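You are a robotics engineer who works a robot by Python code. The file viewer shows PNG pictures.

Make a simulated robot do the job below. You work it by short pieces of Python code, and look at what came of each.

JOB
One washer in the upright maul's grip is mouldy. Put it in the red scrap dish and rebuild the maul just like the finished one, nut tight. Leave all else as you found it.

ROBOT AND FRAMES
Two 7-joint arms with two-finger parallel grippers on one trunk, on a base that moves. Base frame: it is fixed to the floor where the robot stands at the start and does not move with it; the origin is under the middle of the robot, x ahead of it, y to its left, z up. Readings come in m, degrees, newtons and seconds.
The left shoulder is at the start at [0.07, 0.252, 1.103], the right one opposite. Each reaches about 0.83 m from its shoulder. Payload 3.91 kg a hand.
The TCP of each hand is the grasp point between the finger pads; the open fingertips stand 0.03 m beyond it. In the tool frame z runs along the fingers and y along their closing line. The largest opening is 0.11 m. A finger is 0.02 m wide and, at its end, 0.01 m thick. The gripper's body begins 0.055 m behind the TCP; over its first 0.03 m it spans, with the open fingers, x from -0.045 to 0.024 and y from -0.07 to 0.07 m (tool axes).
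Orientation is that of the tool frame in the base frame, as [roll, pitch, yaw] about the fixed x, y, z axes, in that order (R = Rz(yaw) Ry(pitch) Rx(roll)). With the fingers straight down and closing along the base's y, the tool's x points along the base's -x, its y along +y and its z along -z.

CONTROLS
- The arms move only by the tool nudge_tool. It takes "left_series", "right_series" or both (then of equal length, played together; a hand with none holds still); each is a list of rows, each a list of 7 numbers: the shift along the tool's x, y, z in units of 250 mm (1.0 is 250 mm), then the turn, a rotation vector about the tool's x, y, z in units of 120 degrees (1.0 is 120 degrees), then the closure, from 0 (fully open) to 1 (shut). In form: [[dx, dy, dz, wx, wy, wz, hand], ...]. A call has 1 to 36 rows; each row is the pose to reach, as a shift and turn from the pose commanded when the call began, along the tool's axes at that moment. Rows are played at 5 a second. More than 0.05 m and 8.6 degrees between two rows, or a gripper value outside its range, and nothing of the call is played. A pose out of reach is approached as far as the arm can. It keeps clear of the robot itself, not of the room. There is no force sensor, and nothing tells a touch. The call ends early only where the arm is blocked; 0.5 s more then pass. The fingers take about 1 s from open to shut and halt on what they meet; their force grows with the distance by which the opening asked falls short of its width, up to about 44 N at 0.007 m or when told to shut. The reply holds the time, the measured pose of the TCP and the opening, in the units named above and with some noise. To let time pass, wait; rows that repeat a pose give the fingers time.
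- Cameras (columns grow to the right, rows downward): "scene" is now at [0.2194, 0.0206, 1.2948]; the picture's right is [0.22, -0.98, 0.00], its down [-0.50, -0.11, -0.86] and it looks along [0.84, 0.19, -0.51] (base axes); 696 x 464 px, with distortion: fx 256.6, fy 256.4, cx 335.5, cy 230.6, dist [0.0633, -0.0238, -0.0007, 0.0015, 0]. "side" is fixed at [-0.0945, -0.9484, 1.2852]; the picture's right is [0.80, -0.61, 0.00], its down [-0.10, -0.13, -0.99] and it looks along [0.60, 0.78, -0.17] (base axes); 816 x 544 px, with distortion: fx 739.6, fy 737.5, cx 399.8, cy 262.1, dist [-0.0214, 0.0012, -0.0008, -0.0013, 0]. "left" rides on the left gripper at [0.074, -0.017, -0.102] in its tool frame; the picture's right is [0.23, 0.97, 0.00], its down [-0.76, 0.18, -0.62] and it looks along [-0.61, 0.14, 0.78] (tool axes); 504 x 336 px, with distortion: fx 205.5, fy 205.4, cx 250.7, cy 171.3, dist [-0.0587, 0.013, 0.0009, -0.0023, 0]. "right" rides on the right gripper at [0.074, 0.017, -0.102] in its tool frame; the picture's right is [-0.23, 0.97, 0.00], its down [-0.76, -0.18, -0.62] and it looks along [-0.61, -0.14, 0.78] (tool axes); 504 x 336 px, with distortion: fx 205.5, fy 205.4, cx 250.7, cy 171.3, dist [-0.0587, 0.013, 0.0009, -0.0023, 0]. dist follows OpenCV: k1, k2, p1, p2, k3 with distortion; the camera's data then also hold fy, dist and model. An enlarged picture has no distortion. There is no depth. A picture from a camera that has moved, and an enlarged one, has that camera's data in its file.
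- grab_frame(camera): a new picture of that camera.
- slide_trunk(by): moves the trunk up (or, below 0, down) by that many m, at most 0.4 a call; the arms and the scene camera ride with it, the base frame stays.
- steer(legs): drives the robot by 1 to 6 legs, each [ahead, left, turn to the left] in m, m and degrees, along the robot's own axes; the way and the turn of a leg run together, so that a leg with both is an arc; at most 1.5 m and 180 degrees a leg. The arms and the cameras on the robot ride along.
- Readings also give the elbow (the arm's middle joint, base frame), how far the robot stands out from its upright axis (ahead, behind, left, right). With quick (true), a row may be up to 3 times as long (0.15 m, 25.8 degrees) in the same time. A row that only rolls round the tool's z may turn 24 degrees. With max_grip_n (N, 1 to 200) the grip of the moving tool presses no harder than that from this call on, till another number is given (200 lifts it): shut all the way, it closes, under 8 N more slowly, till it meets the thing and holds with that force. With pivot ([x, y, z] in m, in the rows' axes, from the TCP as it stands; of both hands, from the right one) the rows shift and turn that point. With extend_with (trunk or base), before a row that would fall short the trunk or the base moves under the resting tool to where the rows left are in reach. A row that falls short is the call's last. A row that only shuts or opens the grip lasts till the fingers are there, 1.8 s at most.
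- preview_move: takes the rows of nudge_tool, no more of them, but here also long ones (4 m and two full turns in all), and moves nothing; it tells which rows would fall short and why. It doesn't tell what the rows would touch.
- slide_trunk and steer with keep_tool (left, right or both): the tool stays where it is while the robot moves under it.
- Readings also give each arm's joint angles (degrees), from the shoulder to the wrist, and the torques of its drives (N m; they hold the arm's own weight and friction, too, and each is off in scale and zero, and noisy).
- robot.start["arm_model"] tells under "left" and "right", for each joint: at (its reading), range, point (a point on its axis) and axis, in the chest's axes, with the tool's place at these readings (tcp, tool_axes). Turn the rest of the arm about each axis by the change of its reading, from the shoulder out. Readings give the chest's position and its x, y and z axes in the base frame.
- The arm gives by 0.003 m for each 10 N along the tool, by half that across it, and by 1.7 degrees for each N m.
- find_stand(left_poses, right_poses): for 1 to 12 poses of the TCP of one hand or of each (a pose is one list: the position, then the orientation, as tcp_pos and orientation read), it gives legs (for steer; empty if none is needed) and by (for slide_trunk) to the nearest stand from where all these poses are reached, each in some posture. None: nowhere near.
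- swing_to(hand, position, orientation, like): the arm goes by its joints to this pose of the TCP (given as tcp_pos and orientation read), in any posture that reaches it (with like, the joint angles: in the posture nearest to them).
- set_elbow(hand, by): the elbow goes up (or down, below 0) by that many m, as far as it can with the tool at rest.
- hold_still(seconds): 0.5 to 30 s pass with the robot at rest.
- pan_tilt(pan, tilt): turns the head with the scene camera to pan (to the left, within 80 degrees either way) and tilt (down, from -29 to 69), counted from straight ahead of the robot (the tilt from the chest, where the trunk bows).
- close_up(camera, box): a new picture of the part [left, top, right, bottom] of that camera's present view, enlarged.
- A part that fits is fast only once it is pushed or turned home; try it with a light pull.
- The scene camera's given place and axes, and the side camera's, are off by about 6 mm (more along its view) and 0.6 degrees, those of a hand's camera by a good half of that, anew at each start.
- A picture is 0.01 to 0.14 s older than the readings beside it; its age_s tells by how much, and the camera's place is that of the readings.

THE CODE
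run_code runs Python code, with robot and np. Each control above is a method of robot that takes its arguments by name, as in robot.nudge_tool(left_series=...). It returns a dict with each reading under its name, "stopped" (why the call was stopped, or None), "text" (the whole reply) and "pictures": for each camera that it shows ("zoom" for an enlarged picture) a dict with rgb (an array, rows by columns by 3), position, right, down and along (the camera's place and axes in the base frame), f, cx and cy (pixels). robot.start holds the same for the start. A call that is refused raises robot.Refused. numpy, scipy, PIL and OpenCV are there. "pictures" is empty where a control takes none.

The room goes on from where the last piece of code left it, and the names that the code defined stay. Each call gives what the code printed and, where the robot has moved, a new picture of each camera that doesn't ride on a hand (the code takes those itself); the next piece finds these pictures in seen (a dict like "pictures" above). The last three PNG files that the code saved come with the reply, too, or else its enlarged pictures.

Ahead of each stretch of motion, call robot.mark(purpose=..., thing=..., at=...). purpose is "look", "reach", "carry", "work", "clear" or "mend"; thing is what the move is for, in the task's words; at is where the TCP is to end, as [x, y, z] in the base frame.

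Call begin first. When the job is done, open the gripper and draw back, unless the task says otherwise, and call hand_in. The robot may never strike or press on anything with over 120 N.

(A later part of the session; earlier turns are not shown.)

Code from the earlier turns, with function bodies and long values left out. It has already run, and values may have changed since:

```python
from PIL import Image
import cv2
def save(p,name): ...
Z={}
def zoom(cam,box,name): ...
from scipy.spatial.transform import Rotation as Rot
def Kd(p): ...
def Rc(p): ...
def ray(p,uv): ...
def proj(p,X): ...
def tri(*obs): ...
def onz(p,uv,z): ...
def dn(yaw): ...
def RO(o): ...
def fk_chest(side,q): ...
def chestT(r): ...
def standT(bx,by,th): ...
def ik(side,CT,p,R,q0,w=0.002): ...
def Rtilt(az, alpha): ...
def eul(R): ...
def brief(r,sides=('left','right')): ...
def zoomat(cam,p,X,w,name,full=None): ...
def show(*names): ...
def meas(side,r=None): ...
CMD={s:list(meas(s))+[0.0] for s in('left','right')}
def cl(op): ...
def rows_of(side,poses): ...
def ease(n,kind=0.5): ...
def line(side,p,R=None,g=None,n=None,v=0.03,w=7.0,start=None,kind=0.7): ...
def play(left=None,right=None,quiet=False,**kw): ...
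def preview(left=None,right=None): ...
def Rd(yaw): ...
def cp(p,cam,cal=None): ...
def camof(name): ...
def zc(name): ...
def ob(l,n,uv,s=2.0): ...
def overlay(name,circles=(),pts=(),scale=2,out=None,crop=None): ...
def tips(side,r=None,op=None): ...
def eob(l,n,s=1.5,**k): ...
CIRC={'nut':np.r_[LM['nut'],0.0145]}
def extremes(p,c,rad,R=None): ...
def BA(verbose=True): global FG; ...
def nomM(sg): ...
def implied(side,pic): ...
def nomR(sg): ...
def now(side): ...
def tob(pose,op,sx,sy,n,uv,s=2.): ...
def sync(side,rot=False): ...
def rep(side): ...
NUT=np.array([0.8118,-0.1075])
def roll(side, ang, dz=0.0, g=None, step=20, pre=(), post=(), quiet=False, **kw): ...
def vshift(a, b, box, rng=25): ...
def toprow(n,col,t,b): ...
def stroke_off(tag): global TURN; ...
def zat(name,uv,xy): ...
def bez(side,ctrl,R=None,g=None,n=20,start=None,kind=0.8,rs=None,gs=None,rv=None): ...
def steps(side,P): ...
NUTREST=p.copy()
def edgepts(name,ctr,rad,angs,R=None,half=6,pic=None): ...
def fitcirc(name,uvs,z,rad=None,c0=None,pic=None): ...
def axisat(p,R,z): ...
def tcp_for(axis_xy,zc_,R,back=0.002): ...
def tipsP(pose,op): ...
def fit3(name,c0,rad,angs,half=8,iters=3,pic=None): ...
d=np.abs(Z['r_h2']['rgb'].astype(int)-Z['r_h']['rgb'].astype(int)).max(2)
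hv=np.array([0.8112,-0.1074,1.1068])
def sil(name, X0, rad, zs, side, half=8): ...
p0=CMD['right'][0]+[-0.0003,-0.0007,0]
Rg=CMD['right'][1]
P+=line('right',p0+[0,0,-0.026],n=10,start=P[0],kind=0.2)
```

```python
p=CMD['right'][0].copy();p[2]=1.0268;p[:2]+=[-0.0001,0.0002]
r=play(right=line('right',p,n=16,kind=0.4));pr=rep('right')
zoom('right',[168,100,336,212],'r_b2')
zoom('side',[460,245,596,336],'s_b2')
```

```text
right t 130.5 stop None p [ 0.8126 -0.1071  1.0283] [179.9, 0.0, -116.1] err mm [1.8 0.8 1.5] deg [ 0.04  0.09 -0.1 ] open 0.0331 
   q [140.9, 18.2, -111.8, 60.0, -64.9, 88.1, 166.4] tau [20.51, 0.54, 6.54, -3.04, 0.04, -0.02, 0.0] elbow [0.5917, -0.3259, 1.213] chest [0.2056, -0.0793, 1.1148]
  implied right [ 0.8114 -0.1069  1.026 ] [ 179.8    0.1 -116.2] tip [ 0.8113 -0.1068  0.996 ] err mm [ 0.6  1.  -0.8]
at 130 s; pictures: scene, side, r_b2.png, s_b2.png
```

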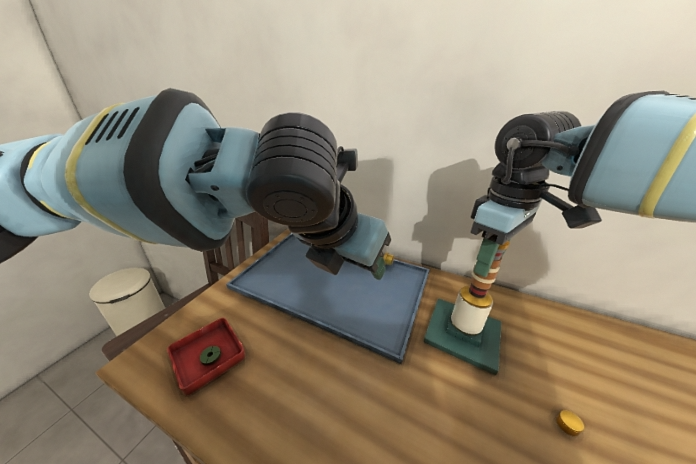

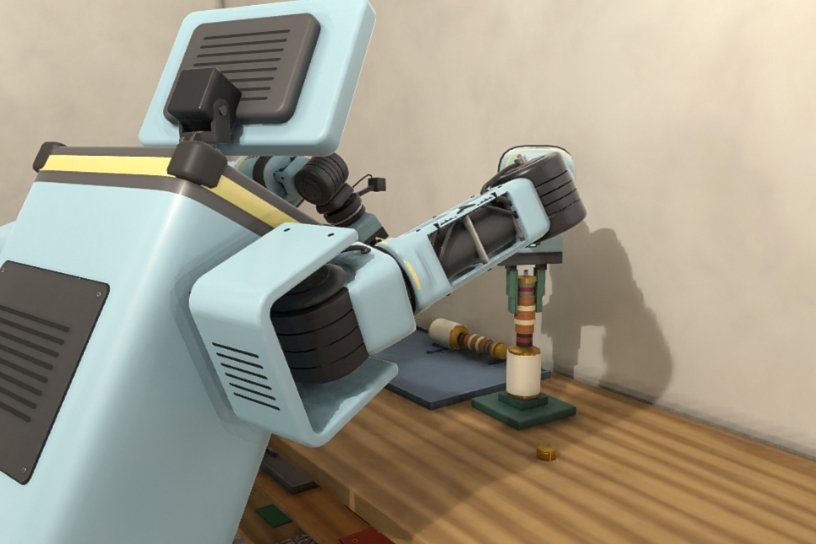

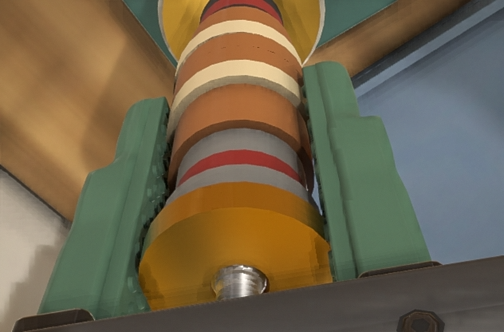

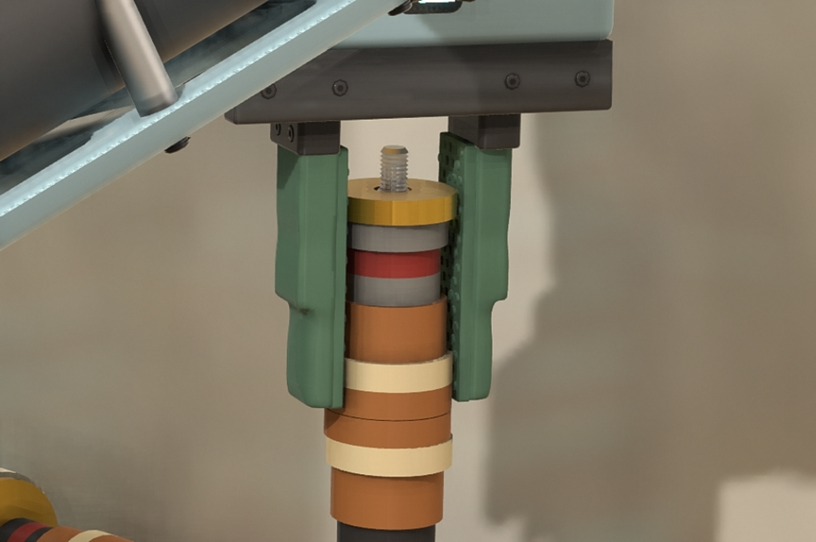

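```python
D=robot.grab_frame(camera='side')['pictures']['side'];zoom('side',[501,423,591,483],'s_nt3')
cN,e,n_=fit3('r_nt2',onz(zc('r_nt2'),(253,174),0.838),0.0144,np.arange(130,330,5));print(cN,e,n_)
pp,RR=implied('right',Z['r_nt']);c1,e,n_=fit3('r_nt',onz(zc('r_nt'),(247,182),0.84),0.0144,np.arange(170,290,5));print('held',c1,e,'tool',RR.T@(c1-pp))
print(tri((zc('r_nt2'),(253,172)),(zc('s_nt3'),(417,243))))
overlay('s_nt3',[(cN,0.0144),(cN-[0,0,0.0175],0.015)],scale=1);overlay('r_nt2',[(cN,0.0144)])
print(NUTREST,pp)
```

```text
[ 0.7018 -0.2596  0.8363] 0.048 40
held [ 0.7018 -0.2595  0.8387] 0.048 tool [0.0015 0.0001 0.0144]
(array([ 0.701 , -0.2604,  0.832 ]), [0.0001, 0.0001])
[ 0.7    -0.26    0.8522] [ 0.7008 -0.2606  0.8531]
at 130 s; pictures: s_nt3.png, s_nt3_o.png, r_nt2_o.png
```

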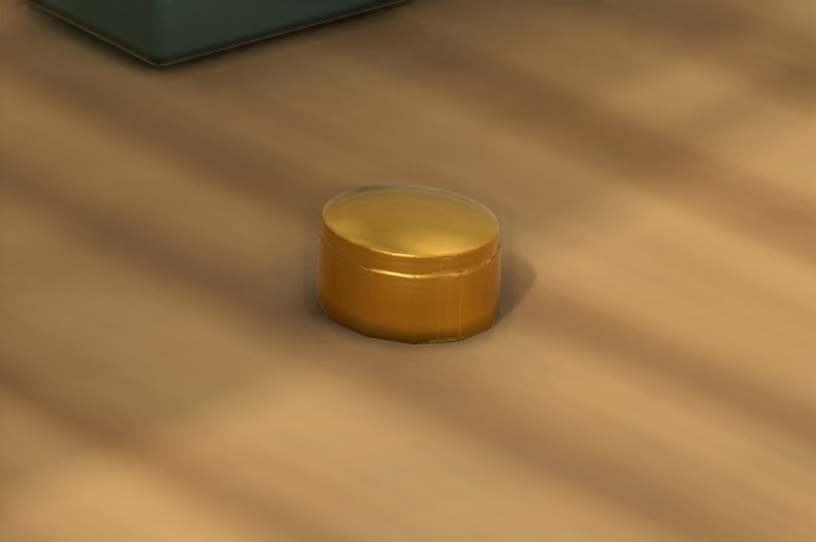

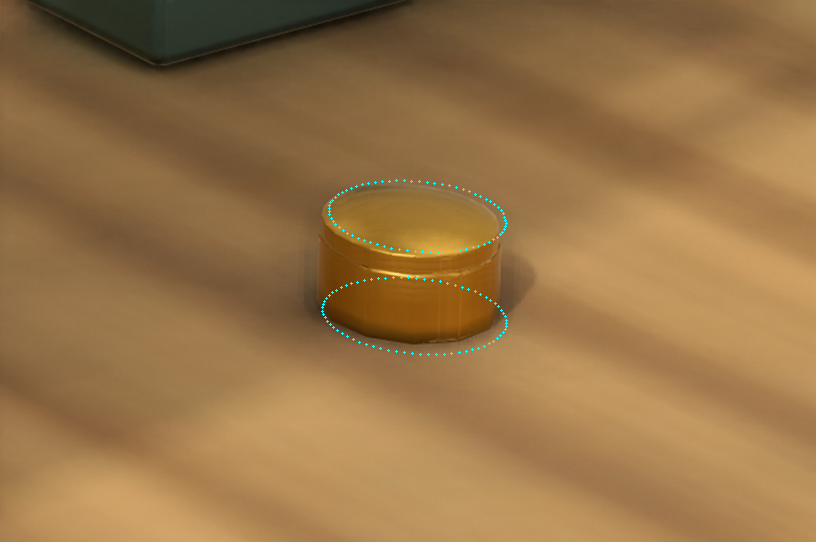

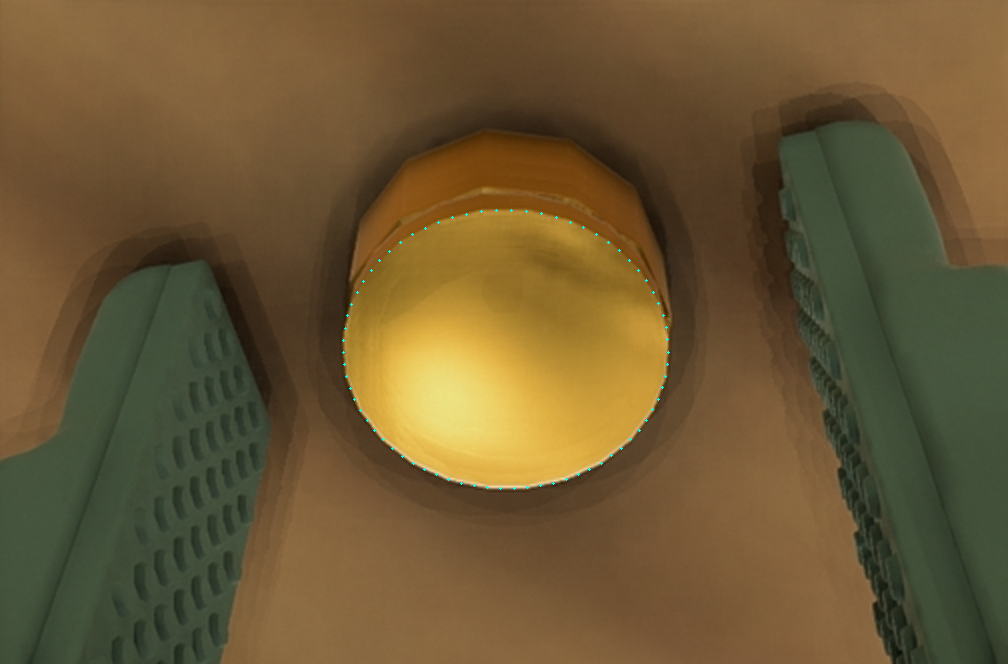

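```python
p=CMD['right'][0].copy();Rg=CMD['right'][1]
robot.mark(purpose='clear',thing='washers above the new one',at=[0.811,-0.108,1.115])
play(right=[(p,Rg,0.5)],quiet=True)
NP=np.array([0.7005,-0.2595,0.8530])
P1=line('right',[p[0],p[1],1.108],n=6,kind=0.0);P1=[(p+(a[0]-p)*s,a[1],a[2]) for a,s in zip([P1[-1]]*6,[0.07,0.22,0.41,0.61,0.81,1.0])]
P2=bez('right',[[p[0],p[1],1.14],[0.77,-0.17,1.15],[0.70,-0.26,1.10],[0.70,-0.26,0.98],NP],Rd(50),g=0.54,n=24,start=P1[-1],kind=0.9)
print(steps('right',P1+P2));preview(right=P1+P2)
robot.mark(purpose='reach',thing='nut',at=NP.tolist())
r=play(right=P1+P2);pr=rep('right')
zoom('right',[189,110,315,194],'r_n0')
zoom('side',[501,423,591,483],'s_n0')
zoom('scene',[435,222,551,299],'c_st')
pp,RR=implied('right',Z['r_n0']);c1,e,n_=fit3('r_n0',cN,0.0144,np.arange(130,330,5));print(c1,e,'tool',RR.T@(c1-pp))
pp,RR=implied('right',Z['r3_nut']);c3,e,n_=fit3('r3_nut',CIRC['nut'][:3],0.0144,np.arange(130,330,5)-166);print('ref',c3,e,'tool',RR.T@(c3-pp),'BA',RR.T@(CIRC['nut'][:3]-pp))
```

```text
(np.float64(0.025), np.float64(8.09))
every row is in reach
right t 137.4 stop None p [ 0.7005 -0.259   0.8533] [-180.0, -0.1, 50.2] err mm [0.  0.5 0.3] deg [ 0.08 -0.06  0.2 ] open 0.0508 
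   q [127.7, 53.3, -111.5, 106.5, -89.5, 74.4, 14.9] tau [14.65, -1.18, 8.37, -0.2, -0.03, -0.09, 0.01] elbow [0.5478, -0.5149, 1.124] chest [0.2058, -0.0793, 1.1141]
  implied right [ 0.7009 -0.2589  0.8529] [179.98   0.03  50.13] tip [ 0.7009 -0.2589  0.8229] err mm [ 0.4  0.6 -0.1]
[ 0.7013 -0.2591  0.8361] 0.049 tool [0.0002 0.0005 0.0168]
ref [ 0.8112 -0.1081  1.076 ] 0.052 tool [0.0011 0.0008 0.0136] BA [0.0004 0.0005 0.0154]
at 137 s; pictures: scene, side, r_n0.png, s_n0.png, c_st.png
```

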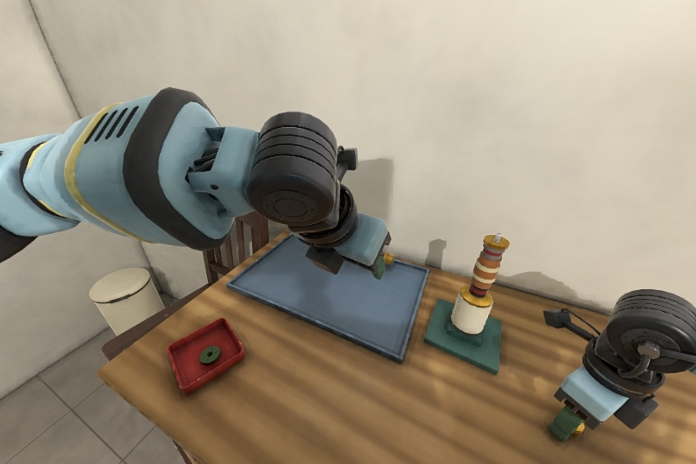

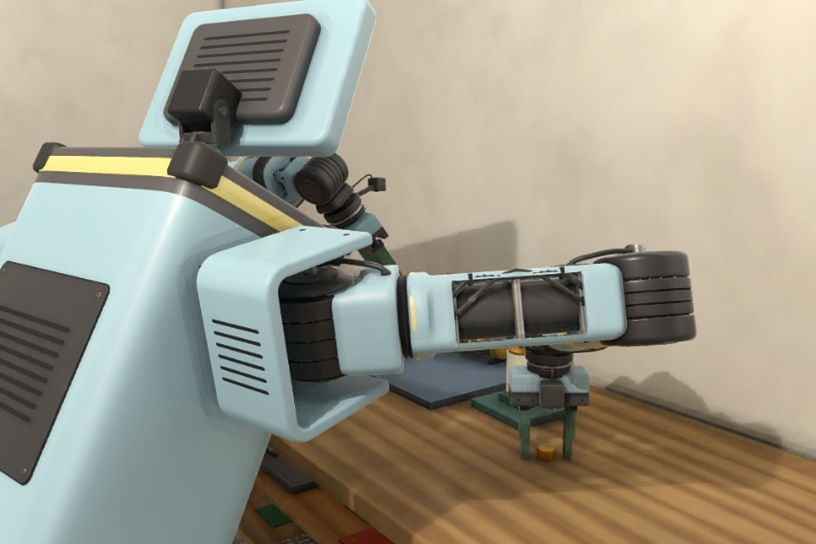

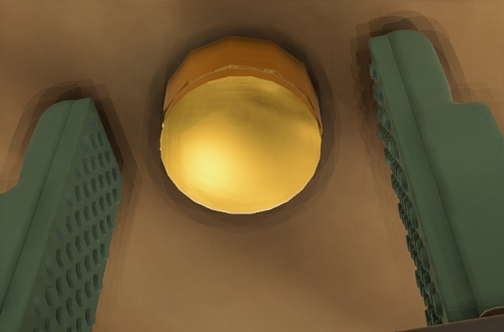

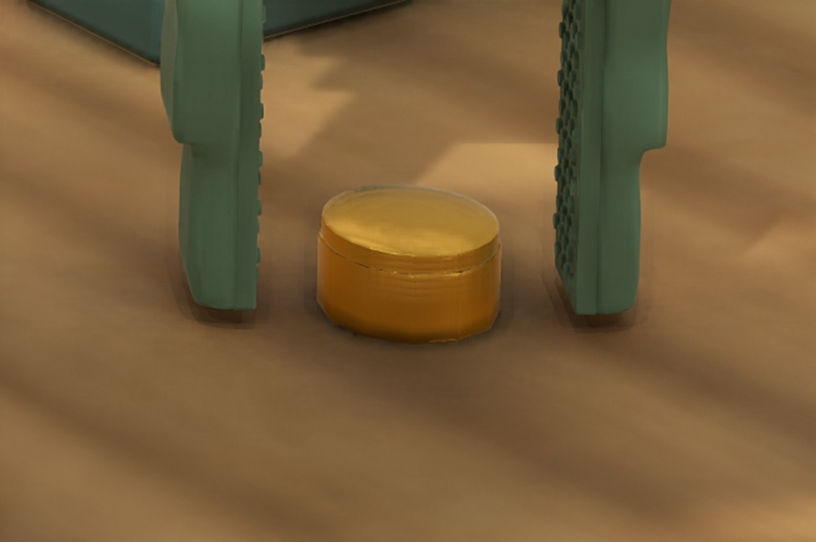

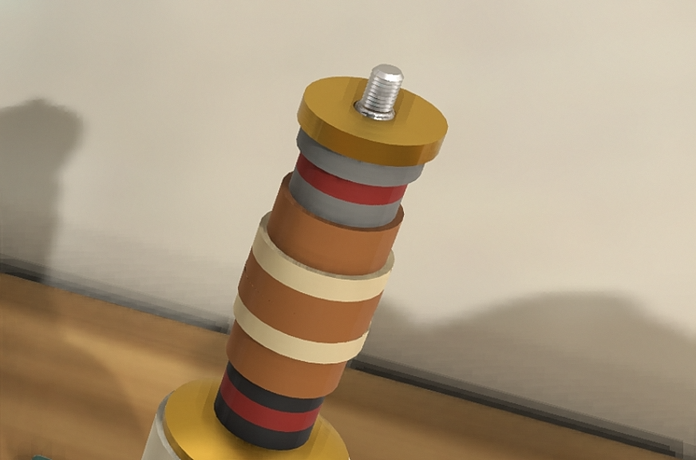

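```python
p=CMD['right'][0].copy()
r=play(right=[(p,CMD['right'][1],1.0)],max_grip_n=200)
hv=np.array([0.8114,-0.1075,1.1058])
robot.mark(purpose='carry',thing='nut',at=[0.8114,-0.1075,1.097])
P=bez('right',[[0.7005,-0.2595,1.0],[0.70,-0.26,1.14],[0.79,-0.135,1.16],hv+[0,0,0.035],hv],Rd(-149),n=26,kind=0.9)
print(steps('right',P));print(np.array([a[0] for a in P[-9:]]));preview(right=P)
r=play(right=P);pr=rep('right')
zoom('right',[189,70,315,182],'r_m0')
zoom('side',[480,240,570,300],'s_m0')
zoom('scene',[455,195,545,255],'c_m0')
```

```text
right t 138.2 stop None p [ 0.7003 -0.2589  0.8534] [179.9, -0.1, 50.2] err mm [-0.2  0.6  0.4] deg [ 0.01 -0.14  0.2 ] open 0.0276 
   q [127.7, 53.3, -111.5, 106.6, -89.5, 74.4, 14.9] tau [14.99, -1.34, 7.99, -0.48, 0.08, 0.03, -0.02] elbow [0.5478, -0.5149, 1.124] chest [0.2056, -0.0793, 1.1141]
(np.float64(0.0239), np.float64(7.25))
[[ 0.7666 -0.1682  1.1296]
 [ 0.7776 -0.1532  1.1345]
 [ 0.7878 -0.1392  1.1361]
 [ 0.7969 -0.1269  1.1342]
 [ 0.8041 -0.1172  1.1292]
 [ 0.8088 -0.111   1.1218]
 [ 0.8108 -0.1083  1.1143]
 [ 0.8113 -0.1076  1.1087]
 [ 0.8114 -0.1075  1.1058]]
every row is in reach
right t 143.8 stop None p [ 0.8102 -0.1069  1.1063] [179.8, -0.3, -148.7] err mm [-1.2  0.6  0.5] deg [0.02 0.36 0.3 ] open 0.0274 
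   q [138.3, 15.6, -91.0, 50.1, -78.1, 104.9, -162.4] tau [21.28, 0.75, 6.22, -1.15, 0.0, 0.0, -0.05] elbow [0.5936, -0.3079, 1.2129] chest [0.2057, -0.0778, 1.1145]
  implied right [ 0.8115 -0.1069  1.1057] [ 179.78   -0.17 -148.85] tip [ 0.8113 -0.1068  1.0757] err mm [ 0.1  0.6 -0.1]
at 144 s; pictures: scene, side, r_m0.png, s_m0.png, c_m0.png
```

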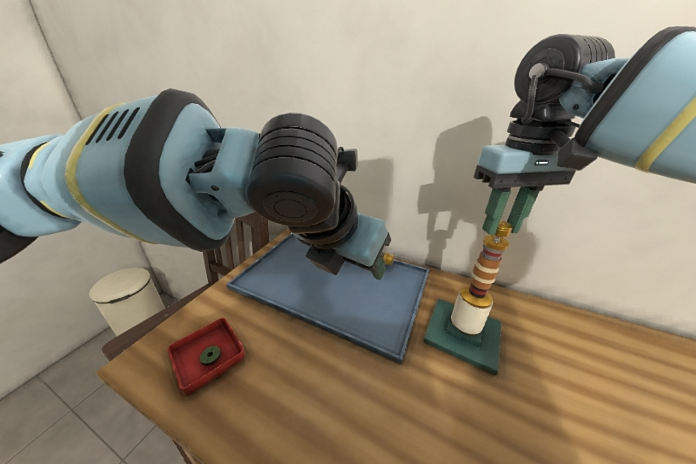

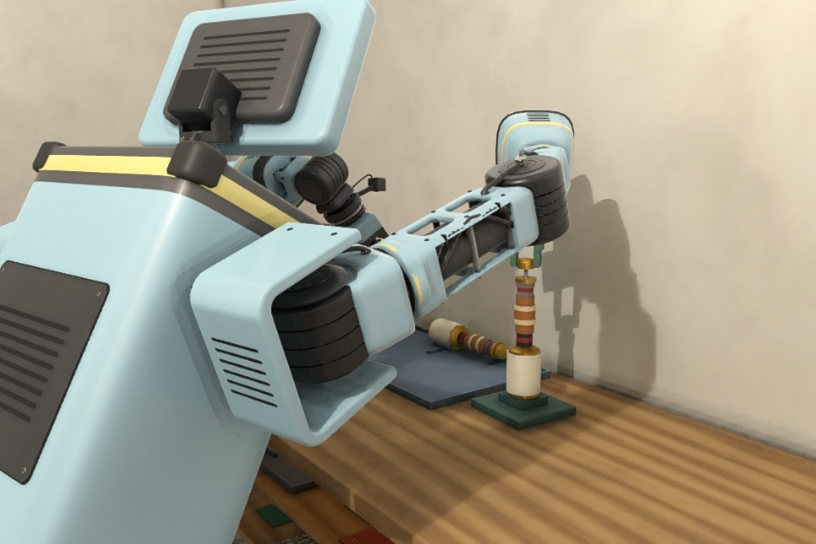

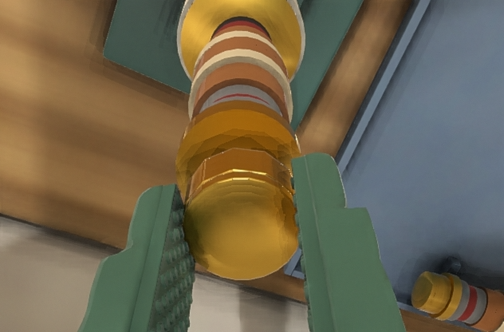

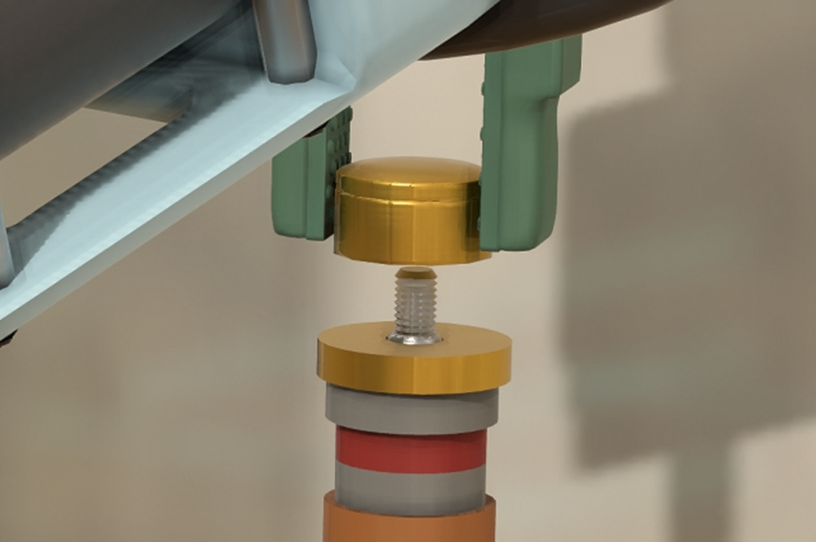

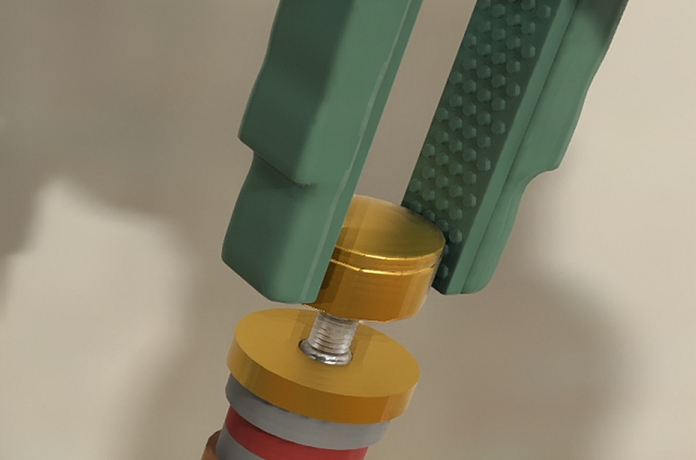

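```python
for nm in('c_m0','s_m0'):
    for lab,rad,zs in(('flange',0.018,np.linspace(1.051,1.056,5)),('stud',0.004,np.linspace(1.060,1.064,5)),('nut',0.015,np.linspace(1.075,1.084,5)),('lid',0.0146,np.linspace(1.087,1.089,3))):
        a,nr=sil(nm,NUT,rad,zs,-1);b,_=sil(nm,NUT,rad,zs,1);print(nm,lab,a,b)
pp,RR=implied('right',Z['r_m0'])
overlay('c_m0',[(np.r_[NUT,z],rad) for z,rad in((1.0565,0.018),(1.0738,0.015),(1.0895,0.0146))],crop=(200,150,500,430),scale=3)
overlay('r_m0',[(np.r_[NUT,z],rad) for z,rad in((1.0565,0.018),(1.0738,0.015),(1.0895,0.0144),(1.011,0.018))],crop=(130,20,350,300),scale=3)
```

```text
c_m0 flange [-17.44 -17.4  -17.28 -17.46 -17.66] [17.56 17.56 17.56 17.52 17.8 ]
c_m0 stud [-3.78 -3.74 -3.78 -3.78 -3.78] [3.96 3.94 3.98 4.06 4.02]
c_m0 nut [-13.78 -13.5  -13.78 -13.94 -13.8 ] [13.46 15.9  13.9  13.88 13.88]
c_m0 lid [-14.26 -13.4  -14.2 ] [13.44 13.46 13.42]
s_m0 flange [-18.06 -18.02 -18.   -18.02 -18.04] [17.78 17.78 17.76 17.76 17.74]
s_m0 stud [-3.7  -3.5  -3.48 -3.78 -3.9 ] [3.54 3.44 3.44 3.66 3.78]
s_m0 nut [-15.32 -15.34 -14.32 -14.34 -15.28] [14.58 14.5  14.58 14.52 14.52]
s_m0 lid [-15.18 -15.18 -14.66] [14.58 14.56 15.32]
at 144 s; pictures: c_m0_o.png, r_m0_o.png
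```

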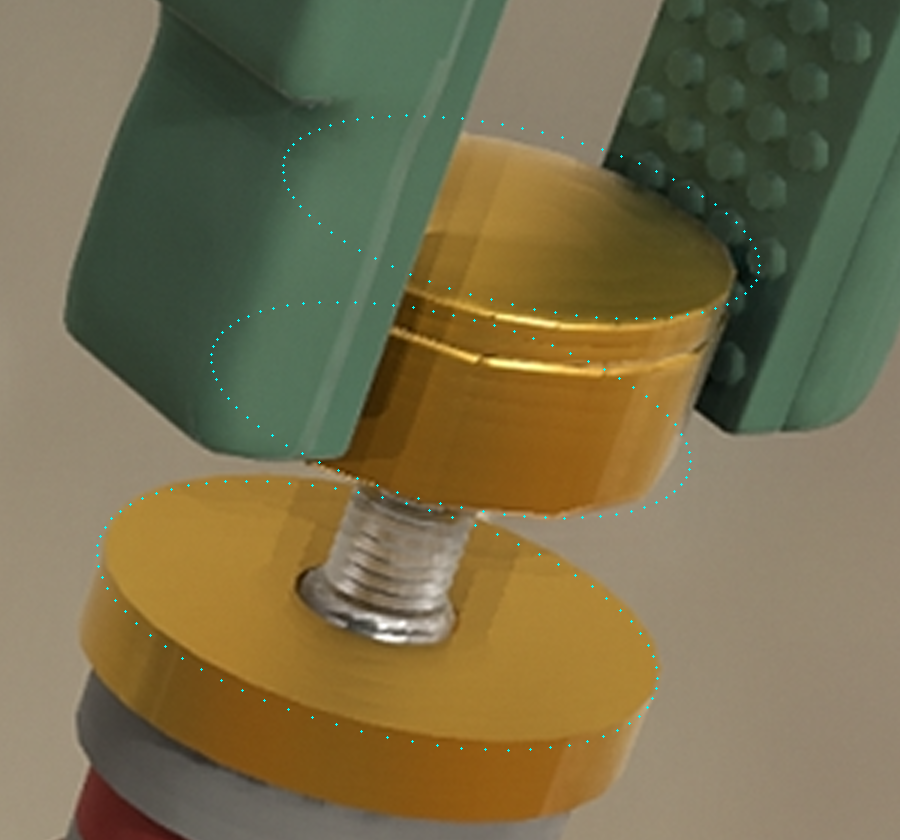

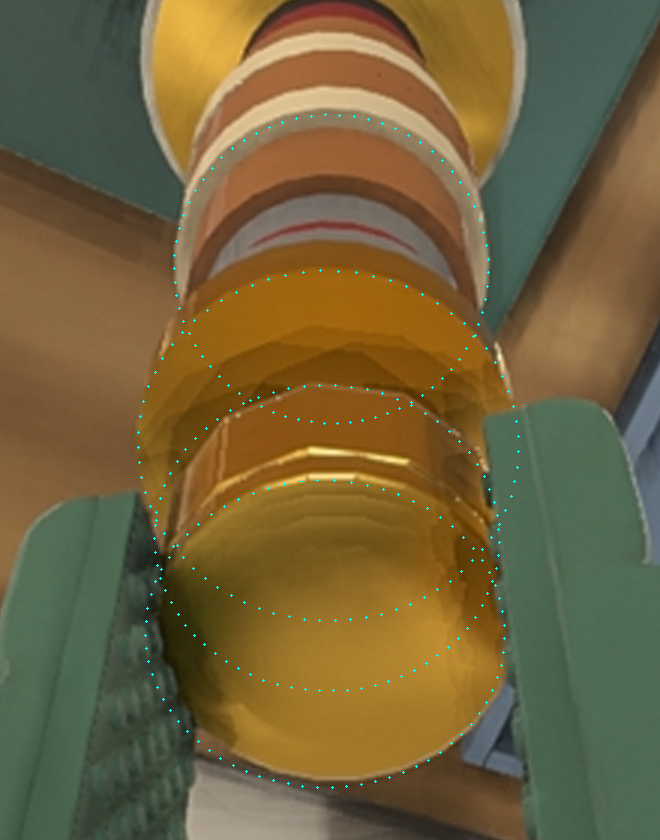

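```python
p0=CMD['right'][0]+[-0.0002,-0.0008,0];Rg=CMD['right'][1]
P=[(p0+[0,0,-0.0008],Rg,1.0)];P+=line('right',p0+[0,0,-0.0102],n=5,start=P[0],kind=0.2)
r=play(right=P);pr=rep('right')
zoom('side',[480,245,570,305],'s_m1')
zoom('scene',[455,195,545,255],'c_m1')
def nuttop(n,col=(405,425),t=120,b=200):
    g=Z[n]['rgb'].astype(float)[t:b,col[0]:col[1]].mean(1);s=g[:,2]/g[:,0];bg=s[:6].mean();i=np.argmax(s<bg-0.15)
    return round(t+i-1+(s[i-1]-(bg-0.15))/(s[i-1]-s[i]),1)
print([(n,nuttop(n)) for n in('s_t1n','s_t2n','s_t3n','s_t5n','s_t7n','s_t8n','s_t9n','s_m1')])
```

```text
right t 145.2 stop None p [ 0.8112 -0.1077  1.0975] [179.8, -0.2, -148.8] err mm [0.  0.6 1.9] deg [0.07 0.27 0.2 ] open 0.0274 
   q [137.5, 16.6, -91.1, 52.0, -78.4, 103.9, -161.5] tau [19.0, -0.07, 5.61, -1.32, 0.08, 0.06, -0.05] elbow [0.5963, -0.3151, 1.2059] chest [0.2054, -0.0778, 1.1146]
  implied right [ 0.8118 -0.108   1.0963] [ 179.79   -0.1  -149.03] tip [ 0.8117 -0.1079  1.0663] err mm [0.6 0.3 0.7]
[('s_t1n', np.float64(185.2)), ('s_t2n', np.float64(181.1)), ('s_t3n', np.float64(179.9)), ('s_t5n', np.float64(173.9)), ('s_t7n', np.float64(168.1)), ('s_t8n', np.float64(162.3)), ('s_t9n', np.float64(147.9)), ('s_m1', np.float64(159.7))]
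at 145 s; pictures: scene, side, s_m1.png, c_m1.png
```

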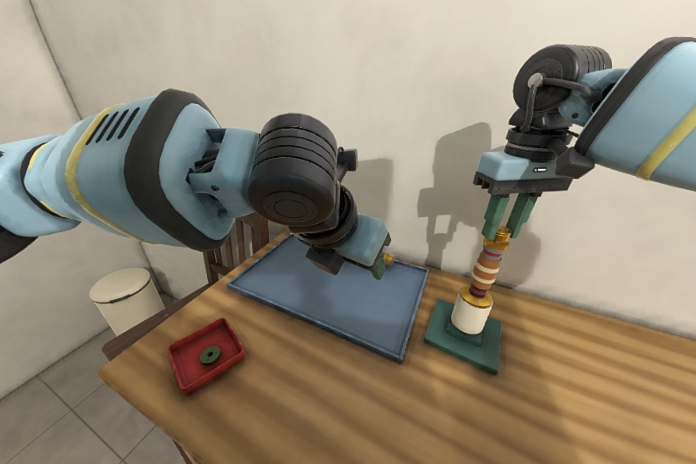

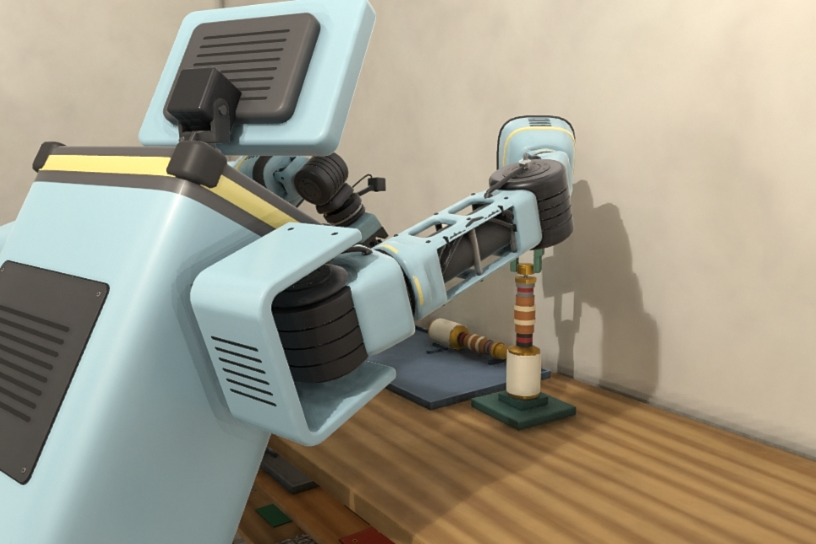

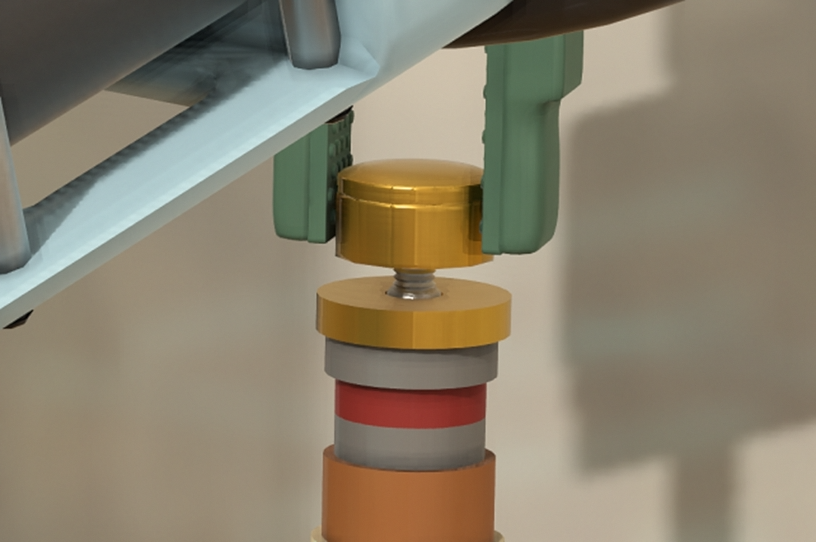

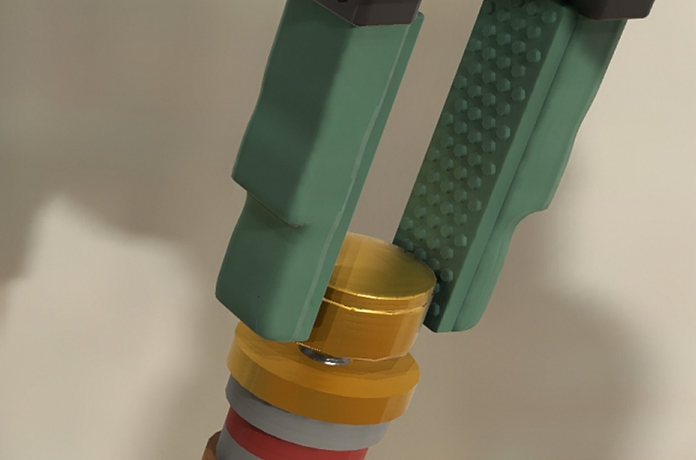

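```python
robot.mark(purpose='work',thing='nut',at=[0.8115,-0.1078,1.090])
ON=0
r=roll('right',-324,dz=-0.0012,g=1.0,step=18);ON+=324
rep('right')
zoom('side',[480,245,570,305],'s_m2');print(nuttop('s_m2'))
```

```text
right t 150.0 stop None p [0.8117, -0.1077, 1.0957] [-180.0, 0.1, -113.0] cmd [ 0.8112 -0.1083  1.0944] [ 180.    0. -113.] open 0.0274 
   q [149.0, 13.7, -118.9, 52.3, -54.9, 92.3, 157.7] tau [18.0, -0.23, 4.85, -3.7, 0.28, 0.18, 0.03]
  implied right [ 0.8108 -0.109   1.0964] [-179.98    0.05 -113.16] tip [ 0.8108 -0.1089  1.0664] err mm [-0.4 -0.7  2. ]
165.7
at 150 s; pictures: scene, side, s_m2.png
```

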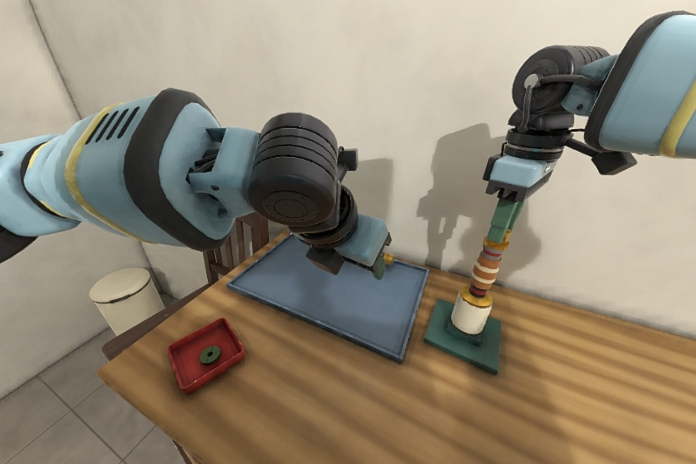

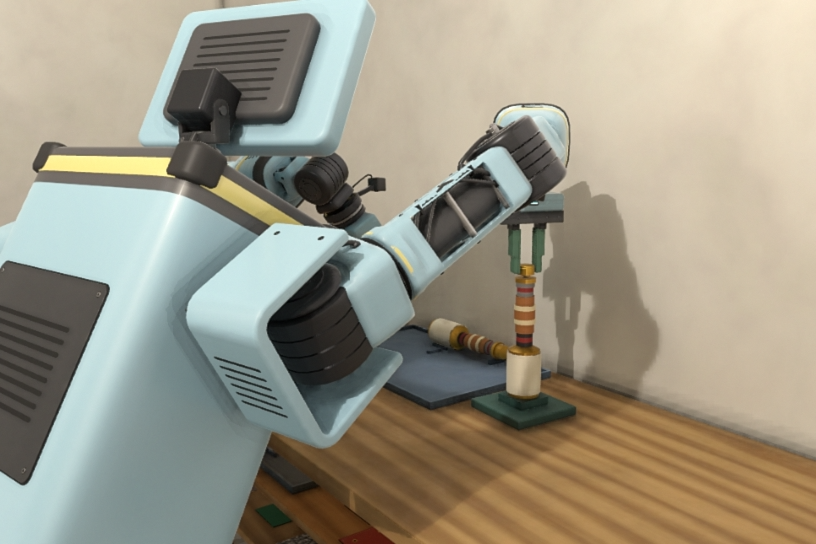

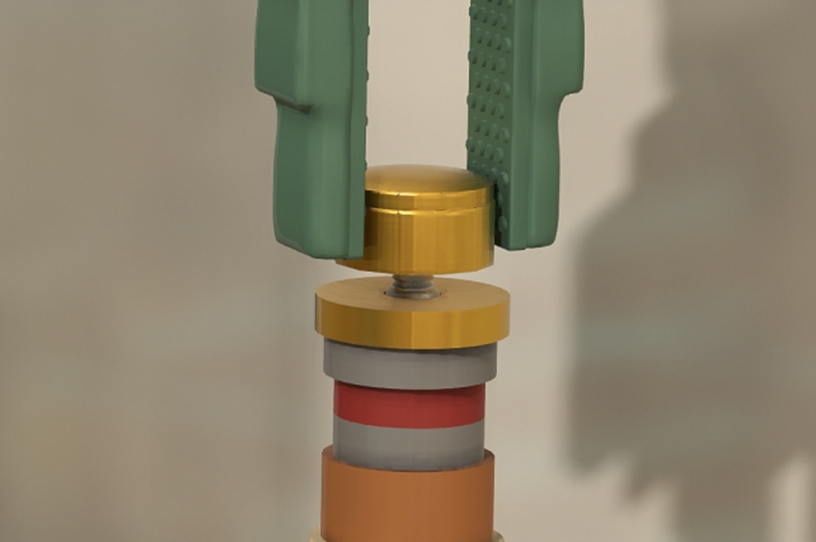

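```python
p=CMD['right'][0].copy();p[:2]=[0.8117,-0.1077];p[2]-=0.0005
play(right=[(p,CMD['right'][1],0.60)],quiet=True)
prev=nuttop('s_m2')
for k in range(3):
    r=roll('right',324,dz=0,g=0.60,pre=(() if k==0 else (0.60,)),post=(1.0,),step=23.5,quiet=True)
    if r['stopped']: print(r['stopped']);break
    r=roll('right',-324,dz=-0.0012,g=1.0,step=21);ON+=324
    zoom('side',[480,245,570,305],f's_m{3+k}');t=nuttop(f's_m{3+k}');print('ON',ON,'row',t)
    if r['stopped'] or t-prev<4.5 or abs(r['right_joint torques'][6])>0.25: break
    prev=t
zoom('side',[455,255,615,435],'s_m5a')
```

```text
right t 159.2 stop None p [0.8111, -0.1078, 1.0919] [-179.9, 0.1, -113.0] cmd [ 0.8117 -0.1077  1.0927] [-180.    0. -113.] open 0.0281 
   q [148.8, 13.7, -119.1, 52.5, -54.8, 91.9, 158.0] tau [18.36, 0.49, 4.51, -3.3, 0.13, 0.06, 0.05]
ON 648 row 171.8
right t 168.3 stop None p [0.8104, -0.1068, 1.0916] [179.9, -0.1, -112.9] cmd [ 0.8117 -0.1077  1.0915] [-180.    0. -113.] open 0.0291 
   q [147.9, 13.9, -117.6, 52.4, -56.2, 92.5, 158.2] tau [18.98, 0.46, 4.48, -3.26, 0.22, -0.04, 0.02]
ON 972 row 177.4
right t 177.7 stop None p [0.8117, -0.1075, 1.0903] [179.8, -0.1, -113.0] cmd [ 0.8117 -0.1077  1.0903] [-180.    0. -113.] open 0.0289 
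   q [147.6, 14.1, -117.1, 52.5, -56.7, 92.6, 158.4] tau [20.31, -0.22, 5.37, -3.91, 0.13, 0.1, -0.04]
ON 1296 row 183.2
at 178 s; pictures: scene, side, s_m4.png, s_m5.png, s_m5a.png
```

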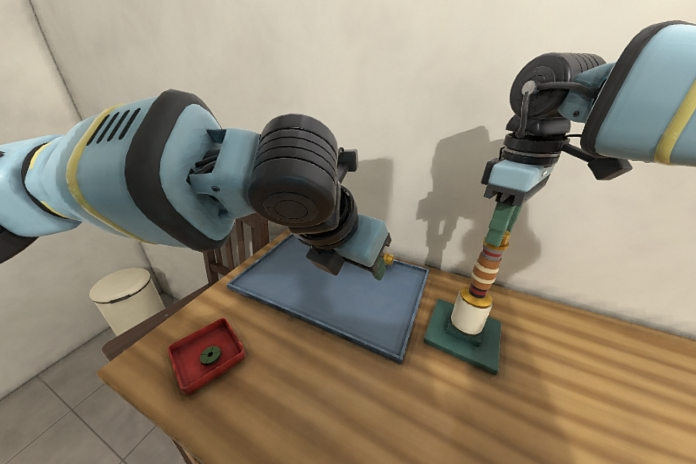

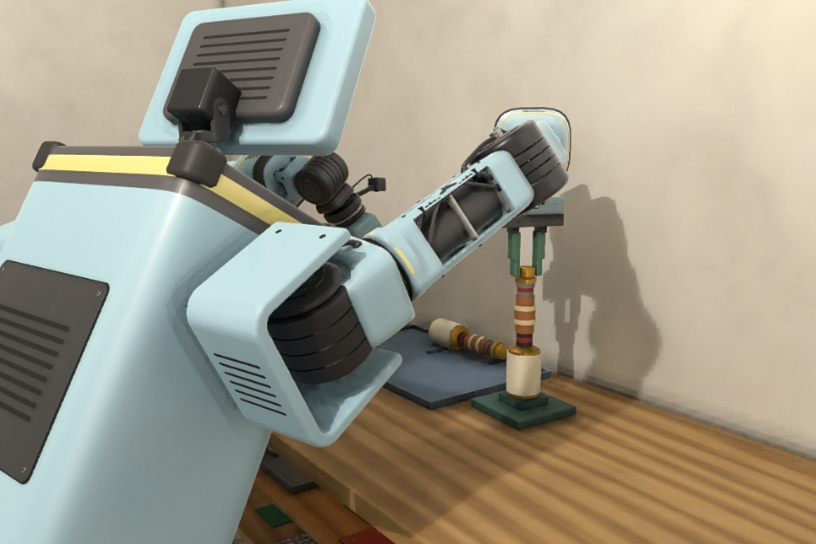

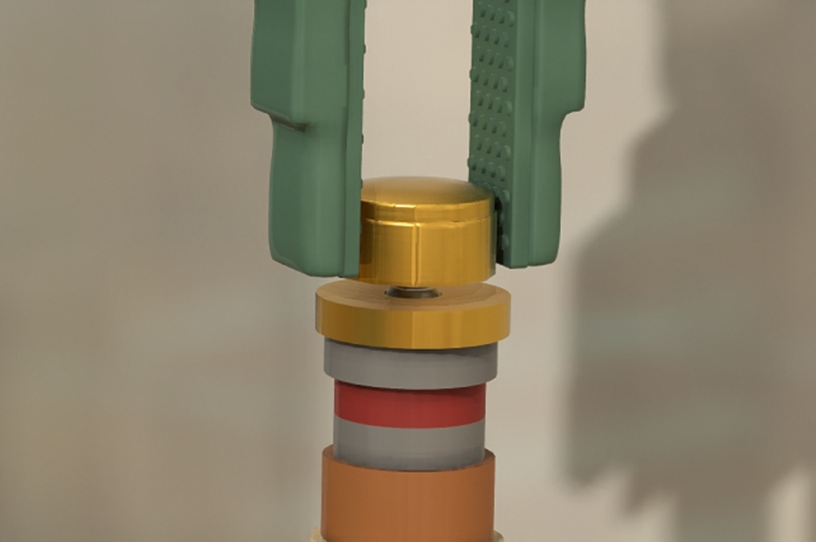

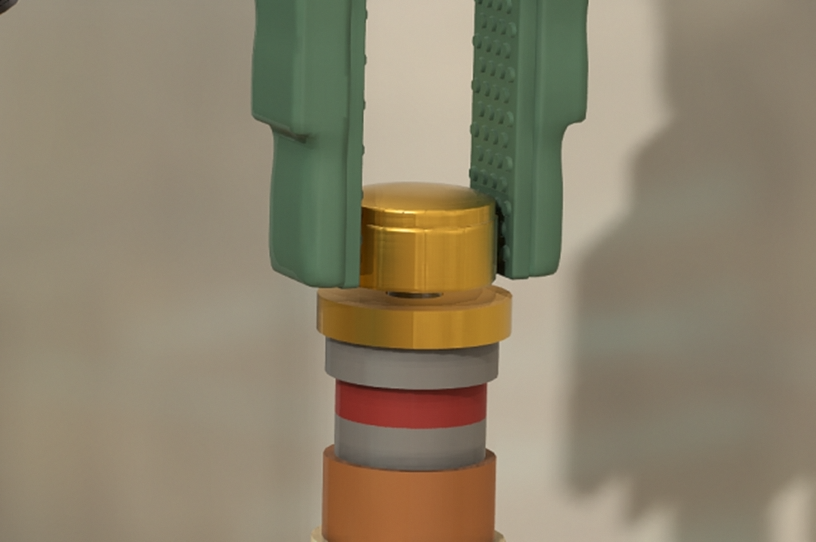

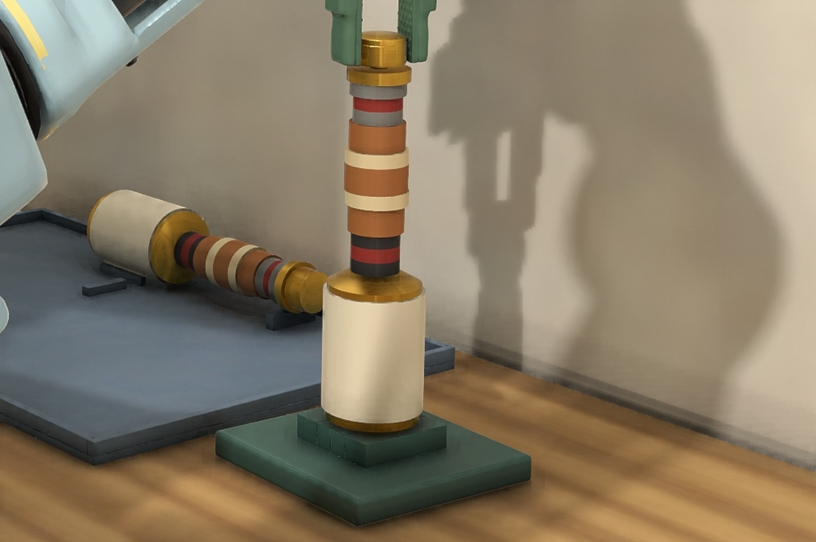

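```python
r=roll('right',258,dz=-0.0008,g=0.60,pre=(0.60,),post=(1.0,),step=23.5)
zoom('right',[189,110,315,194],'r_f0')
def yawlag(r):
    R=RO(r['right_orientation']);return float(np.degrees(Rot.from_matrix(R@CMD['right'][1].T).as_rotvec()[2]))
r=roll('right',-100,dz=-0.0003,g=1.0,step=16,quiet=True);ON+=100
print(ON,r['right_joint torques'][6],round(yawlag(r),2),r['right_opening'],r['stopped'])
for k in range(5):
    if abs(r['right_joint torques'][6])>0.3 or r['stopped']: break
    r=roll('right',-12,g=1.0,step=8,quiet=True);ON+=12
    print(ON,r['right_joint torques'][6],round(yawlag(r),2),r['right_opening'],r['stopped'])
zoom('side',[455,255,615,435],'s_f1a')
zoom('right',[189,110,315,194],'r_f1')
zoom('side',[480,245,570,305],'s_f1');print(nuttop('s_f1'),r['right_joint angles'])
d=np.abs(Z['s_f1a']['rgb'].astype(int)-Z['s_ref']['rgb'].astype(int)).max(2);Image.fromarray(np.clip(d*4,0,255).astype(np.uint8)).save('d.png')
show('r_f1','s_f1')
```

```text
right t 181.9 stop None p [0.8117, -0.1083, 1.0889] [-180.0, -0.2, 145.3] cmd [ 0.8117 -0.1077  1.0895] [180.   0. 145.] open 0.0287 
   q [137.8, 16.9, -94.5, 53.0, -76.2, 101.5, -95.6] tau [20.57, 0.26, 6.19, -1.66, 0.12, -0.06, -0.01]
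1396 -0.02 0.1 0.0287 None
1408 -0.04 0.4 0.0287 None
1420 0.06 0.0 0.0287 None
1432 0.06 0.3 0.0283 None
1444 0.2 0.3 0.0281 None
1456 0.3 0.8 0.0281 None
187.9 [144.0, 16.2, -107.2, 53.7, -65.4, 96.0, 62.4]
at 189 s; pictures: scene, side, d.png, r_f1.png, s_f1.png
```

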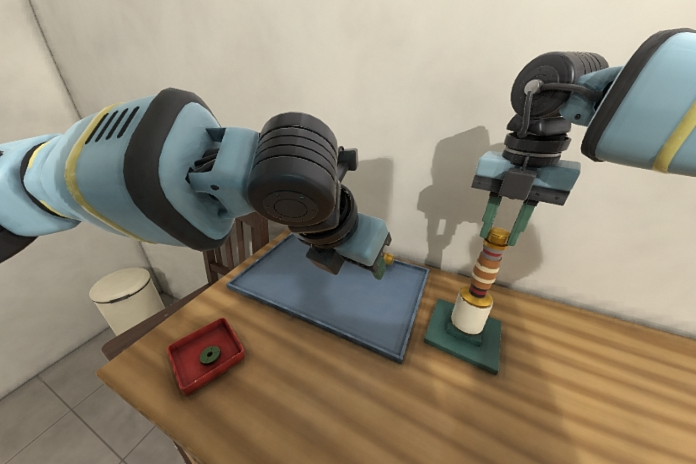

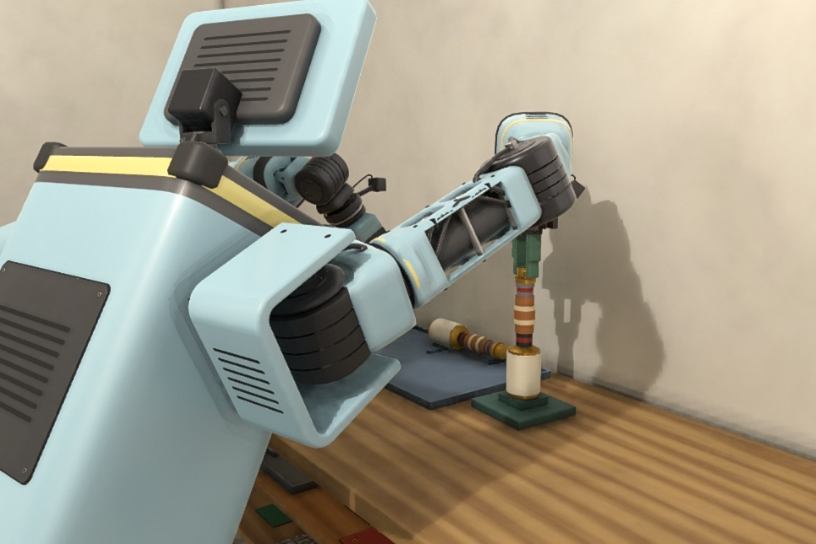

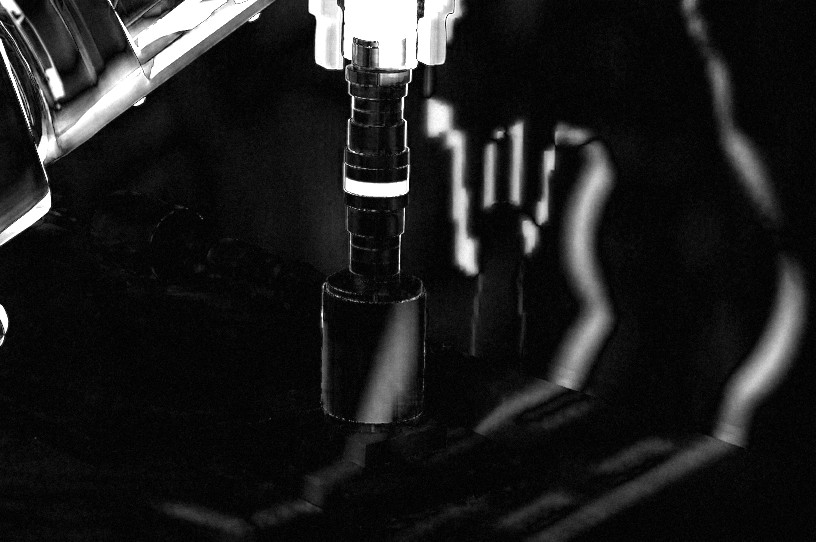

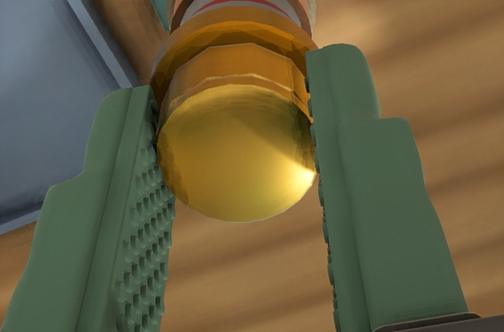

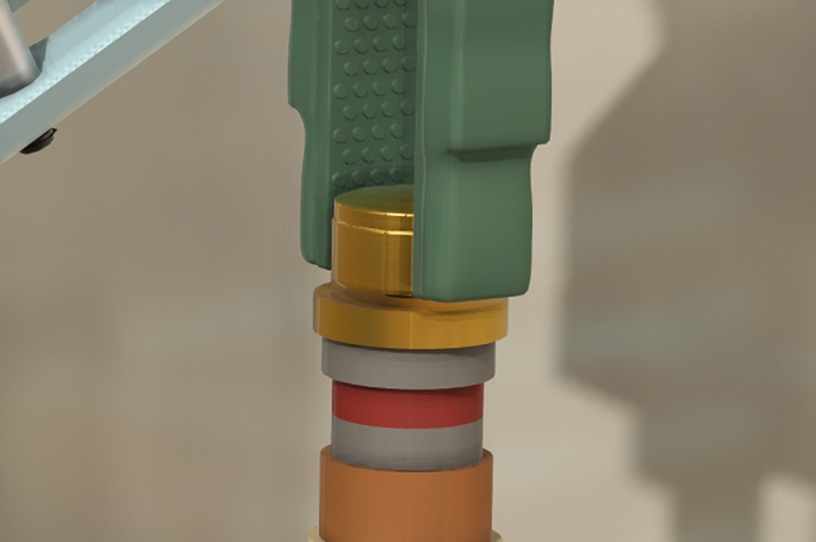

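```python
for k in range(3):
    r=roll('right',-8,g=1.0,step=6,quiet=True);ON+=8
    print(ON,r['right_joint torques'][6],round(yawlag(r),2),r['right_opening'],r['stopped'])
    zoom('right',[189,110,315,194],f'r_f{2+k}')
    if abs(r['right_joint torques'][6])>0.6 or r['stopped']: break
zoom('side',[455,255,615,435],'s_f2a')
d=np.abs(Z['s_f2a']['rgb'].astype(int)-Z['s_ref']['rgb'].astype(int)).max(2);Image.fromarray(np.clip(d*4,0,255).astype(np.uint8)).save('d.png')
names=['r_f0','r_f1']+[f'r_f{2+i}' for i in range(k+1)]
im=np.hstack([cv2.resize(np.asarray(Z[n]['rgb'])[10:160,150:330].astype(np.uint8),None,fx=2,fy=2,interpolation=cv2.INTER_CUBIC) for n in names]);Image.fromarray(im).save('facets.png')
```

```text
1464 0.44 0.8 0.0277 None
1472 0.51 0.9 0.0289 None
1480 0.28 0.6 0.0287 None
at 192 s; pictures: scene, side, s_f2a.png, d.png, facets.png
```

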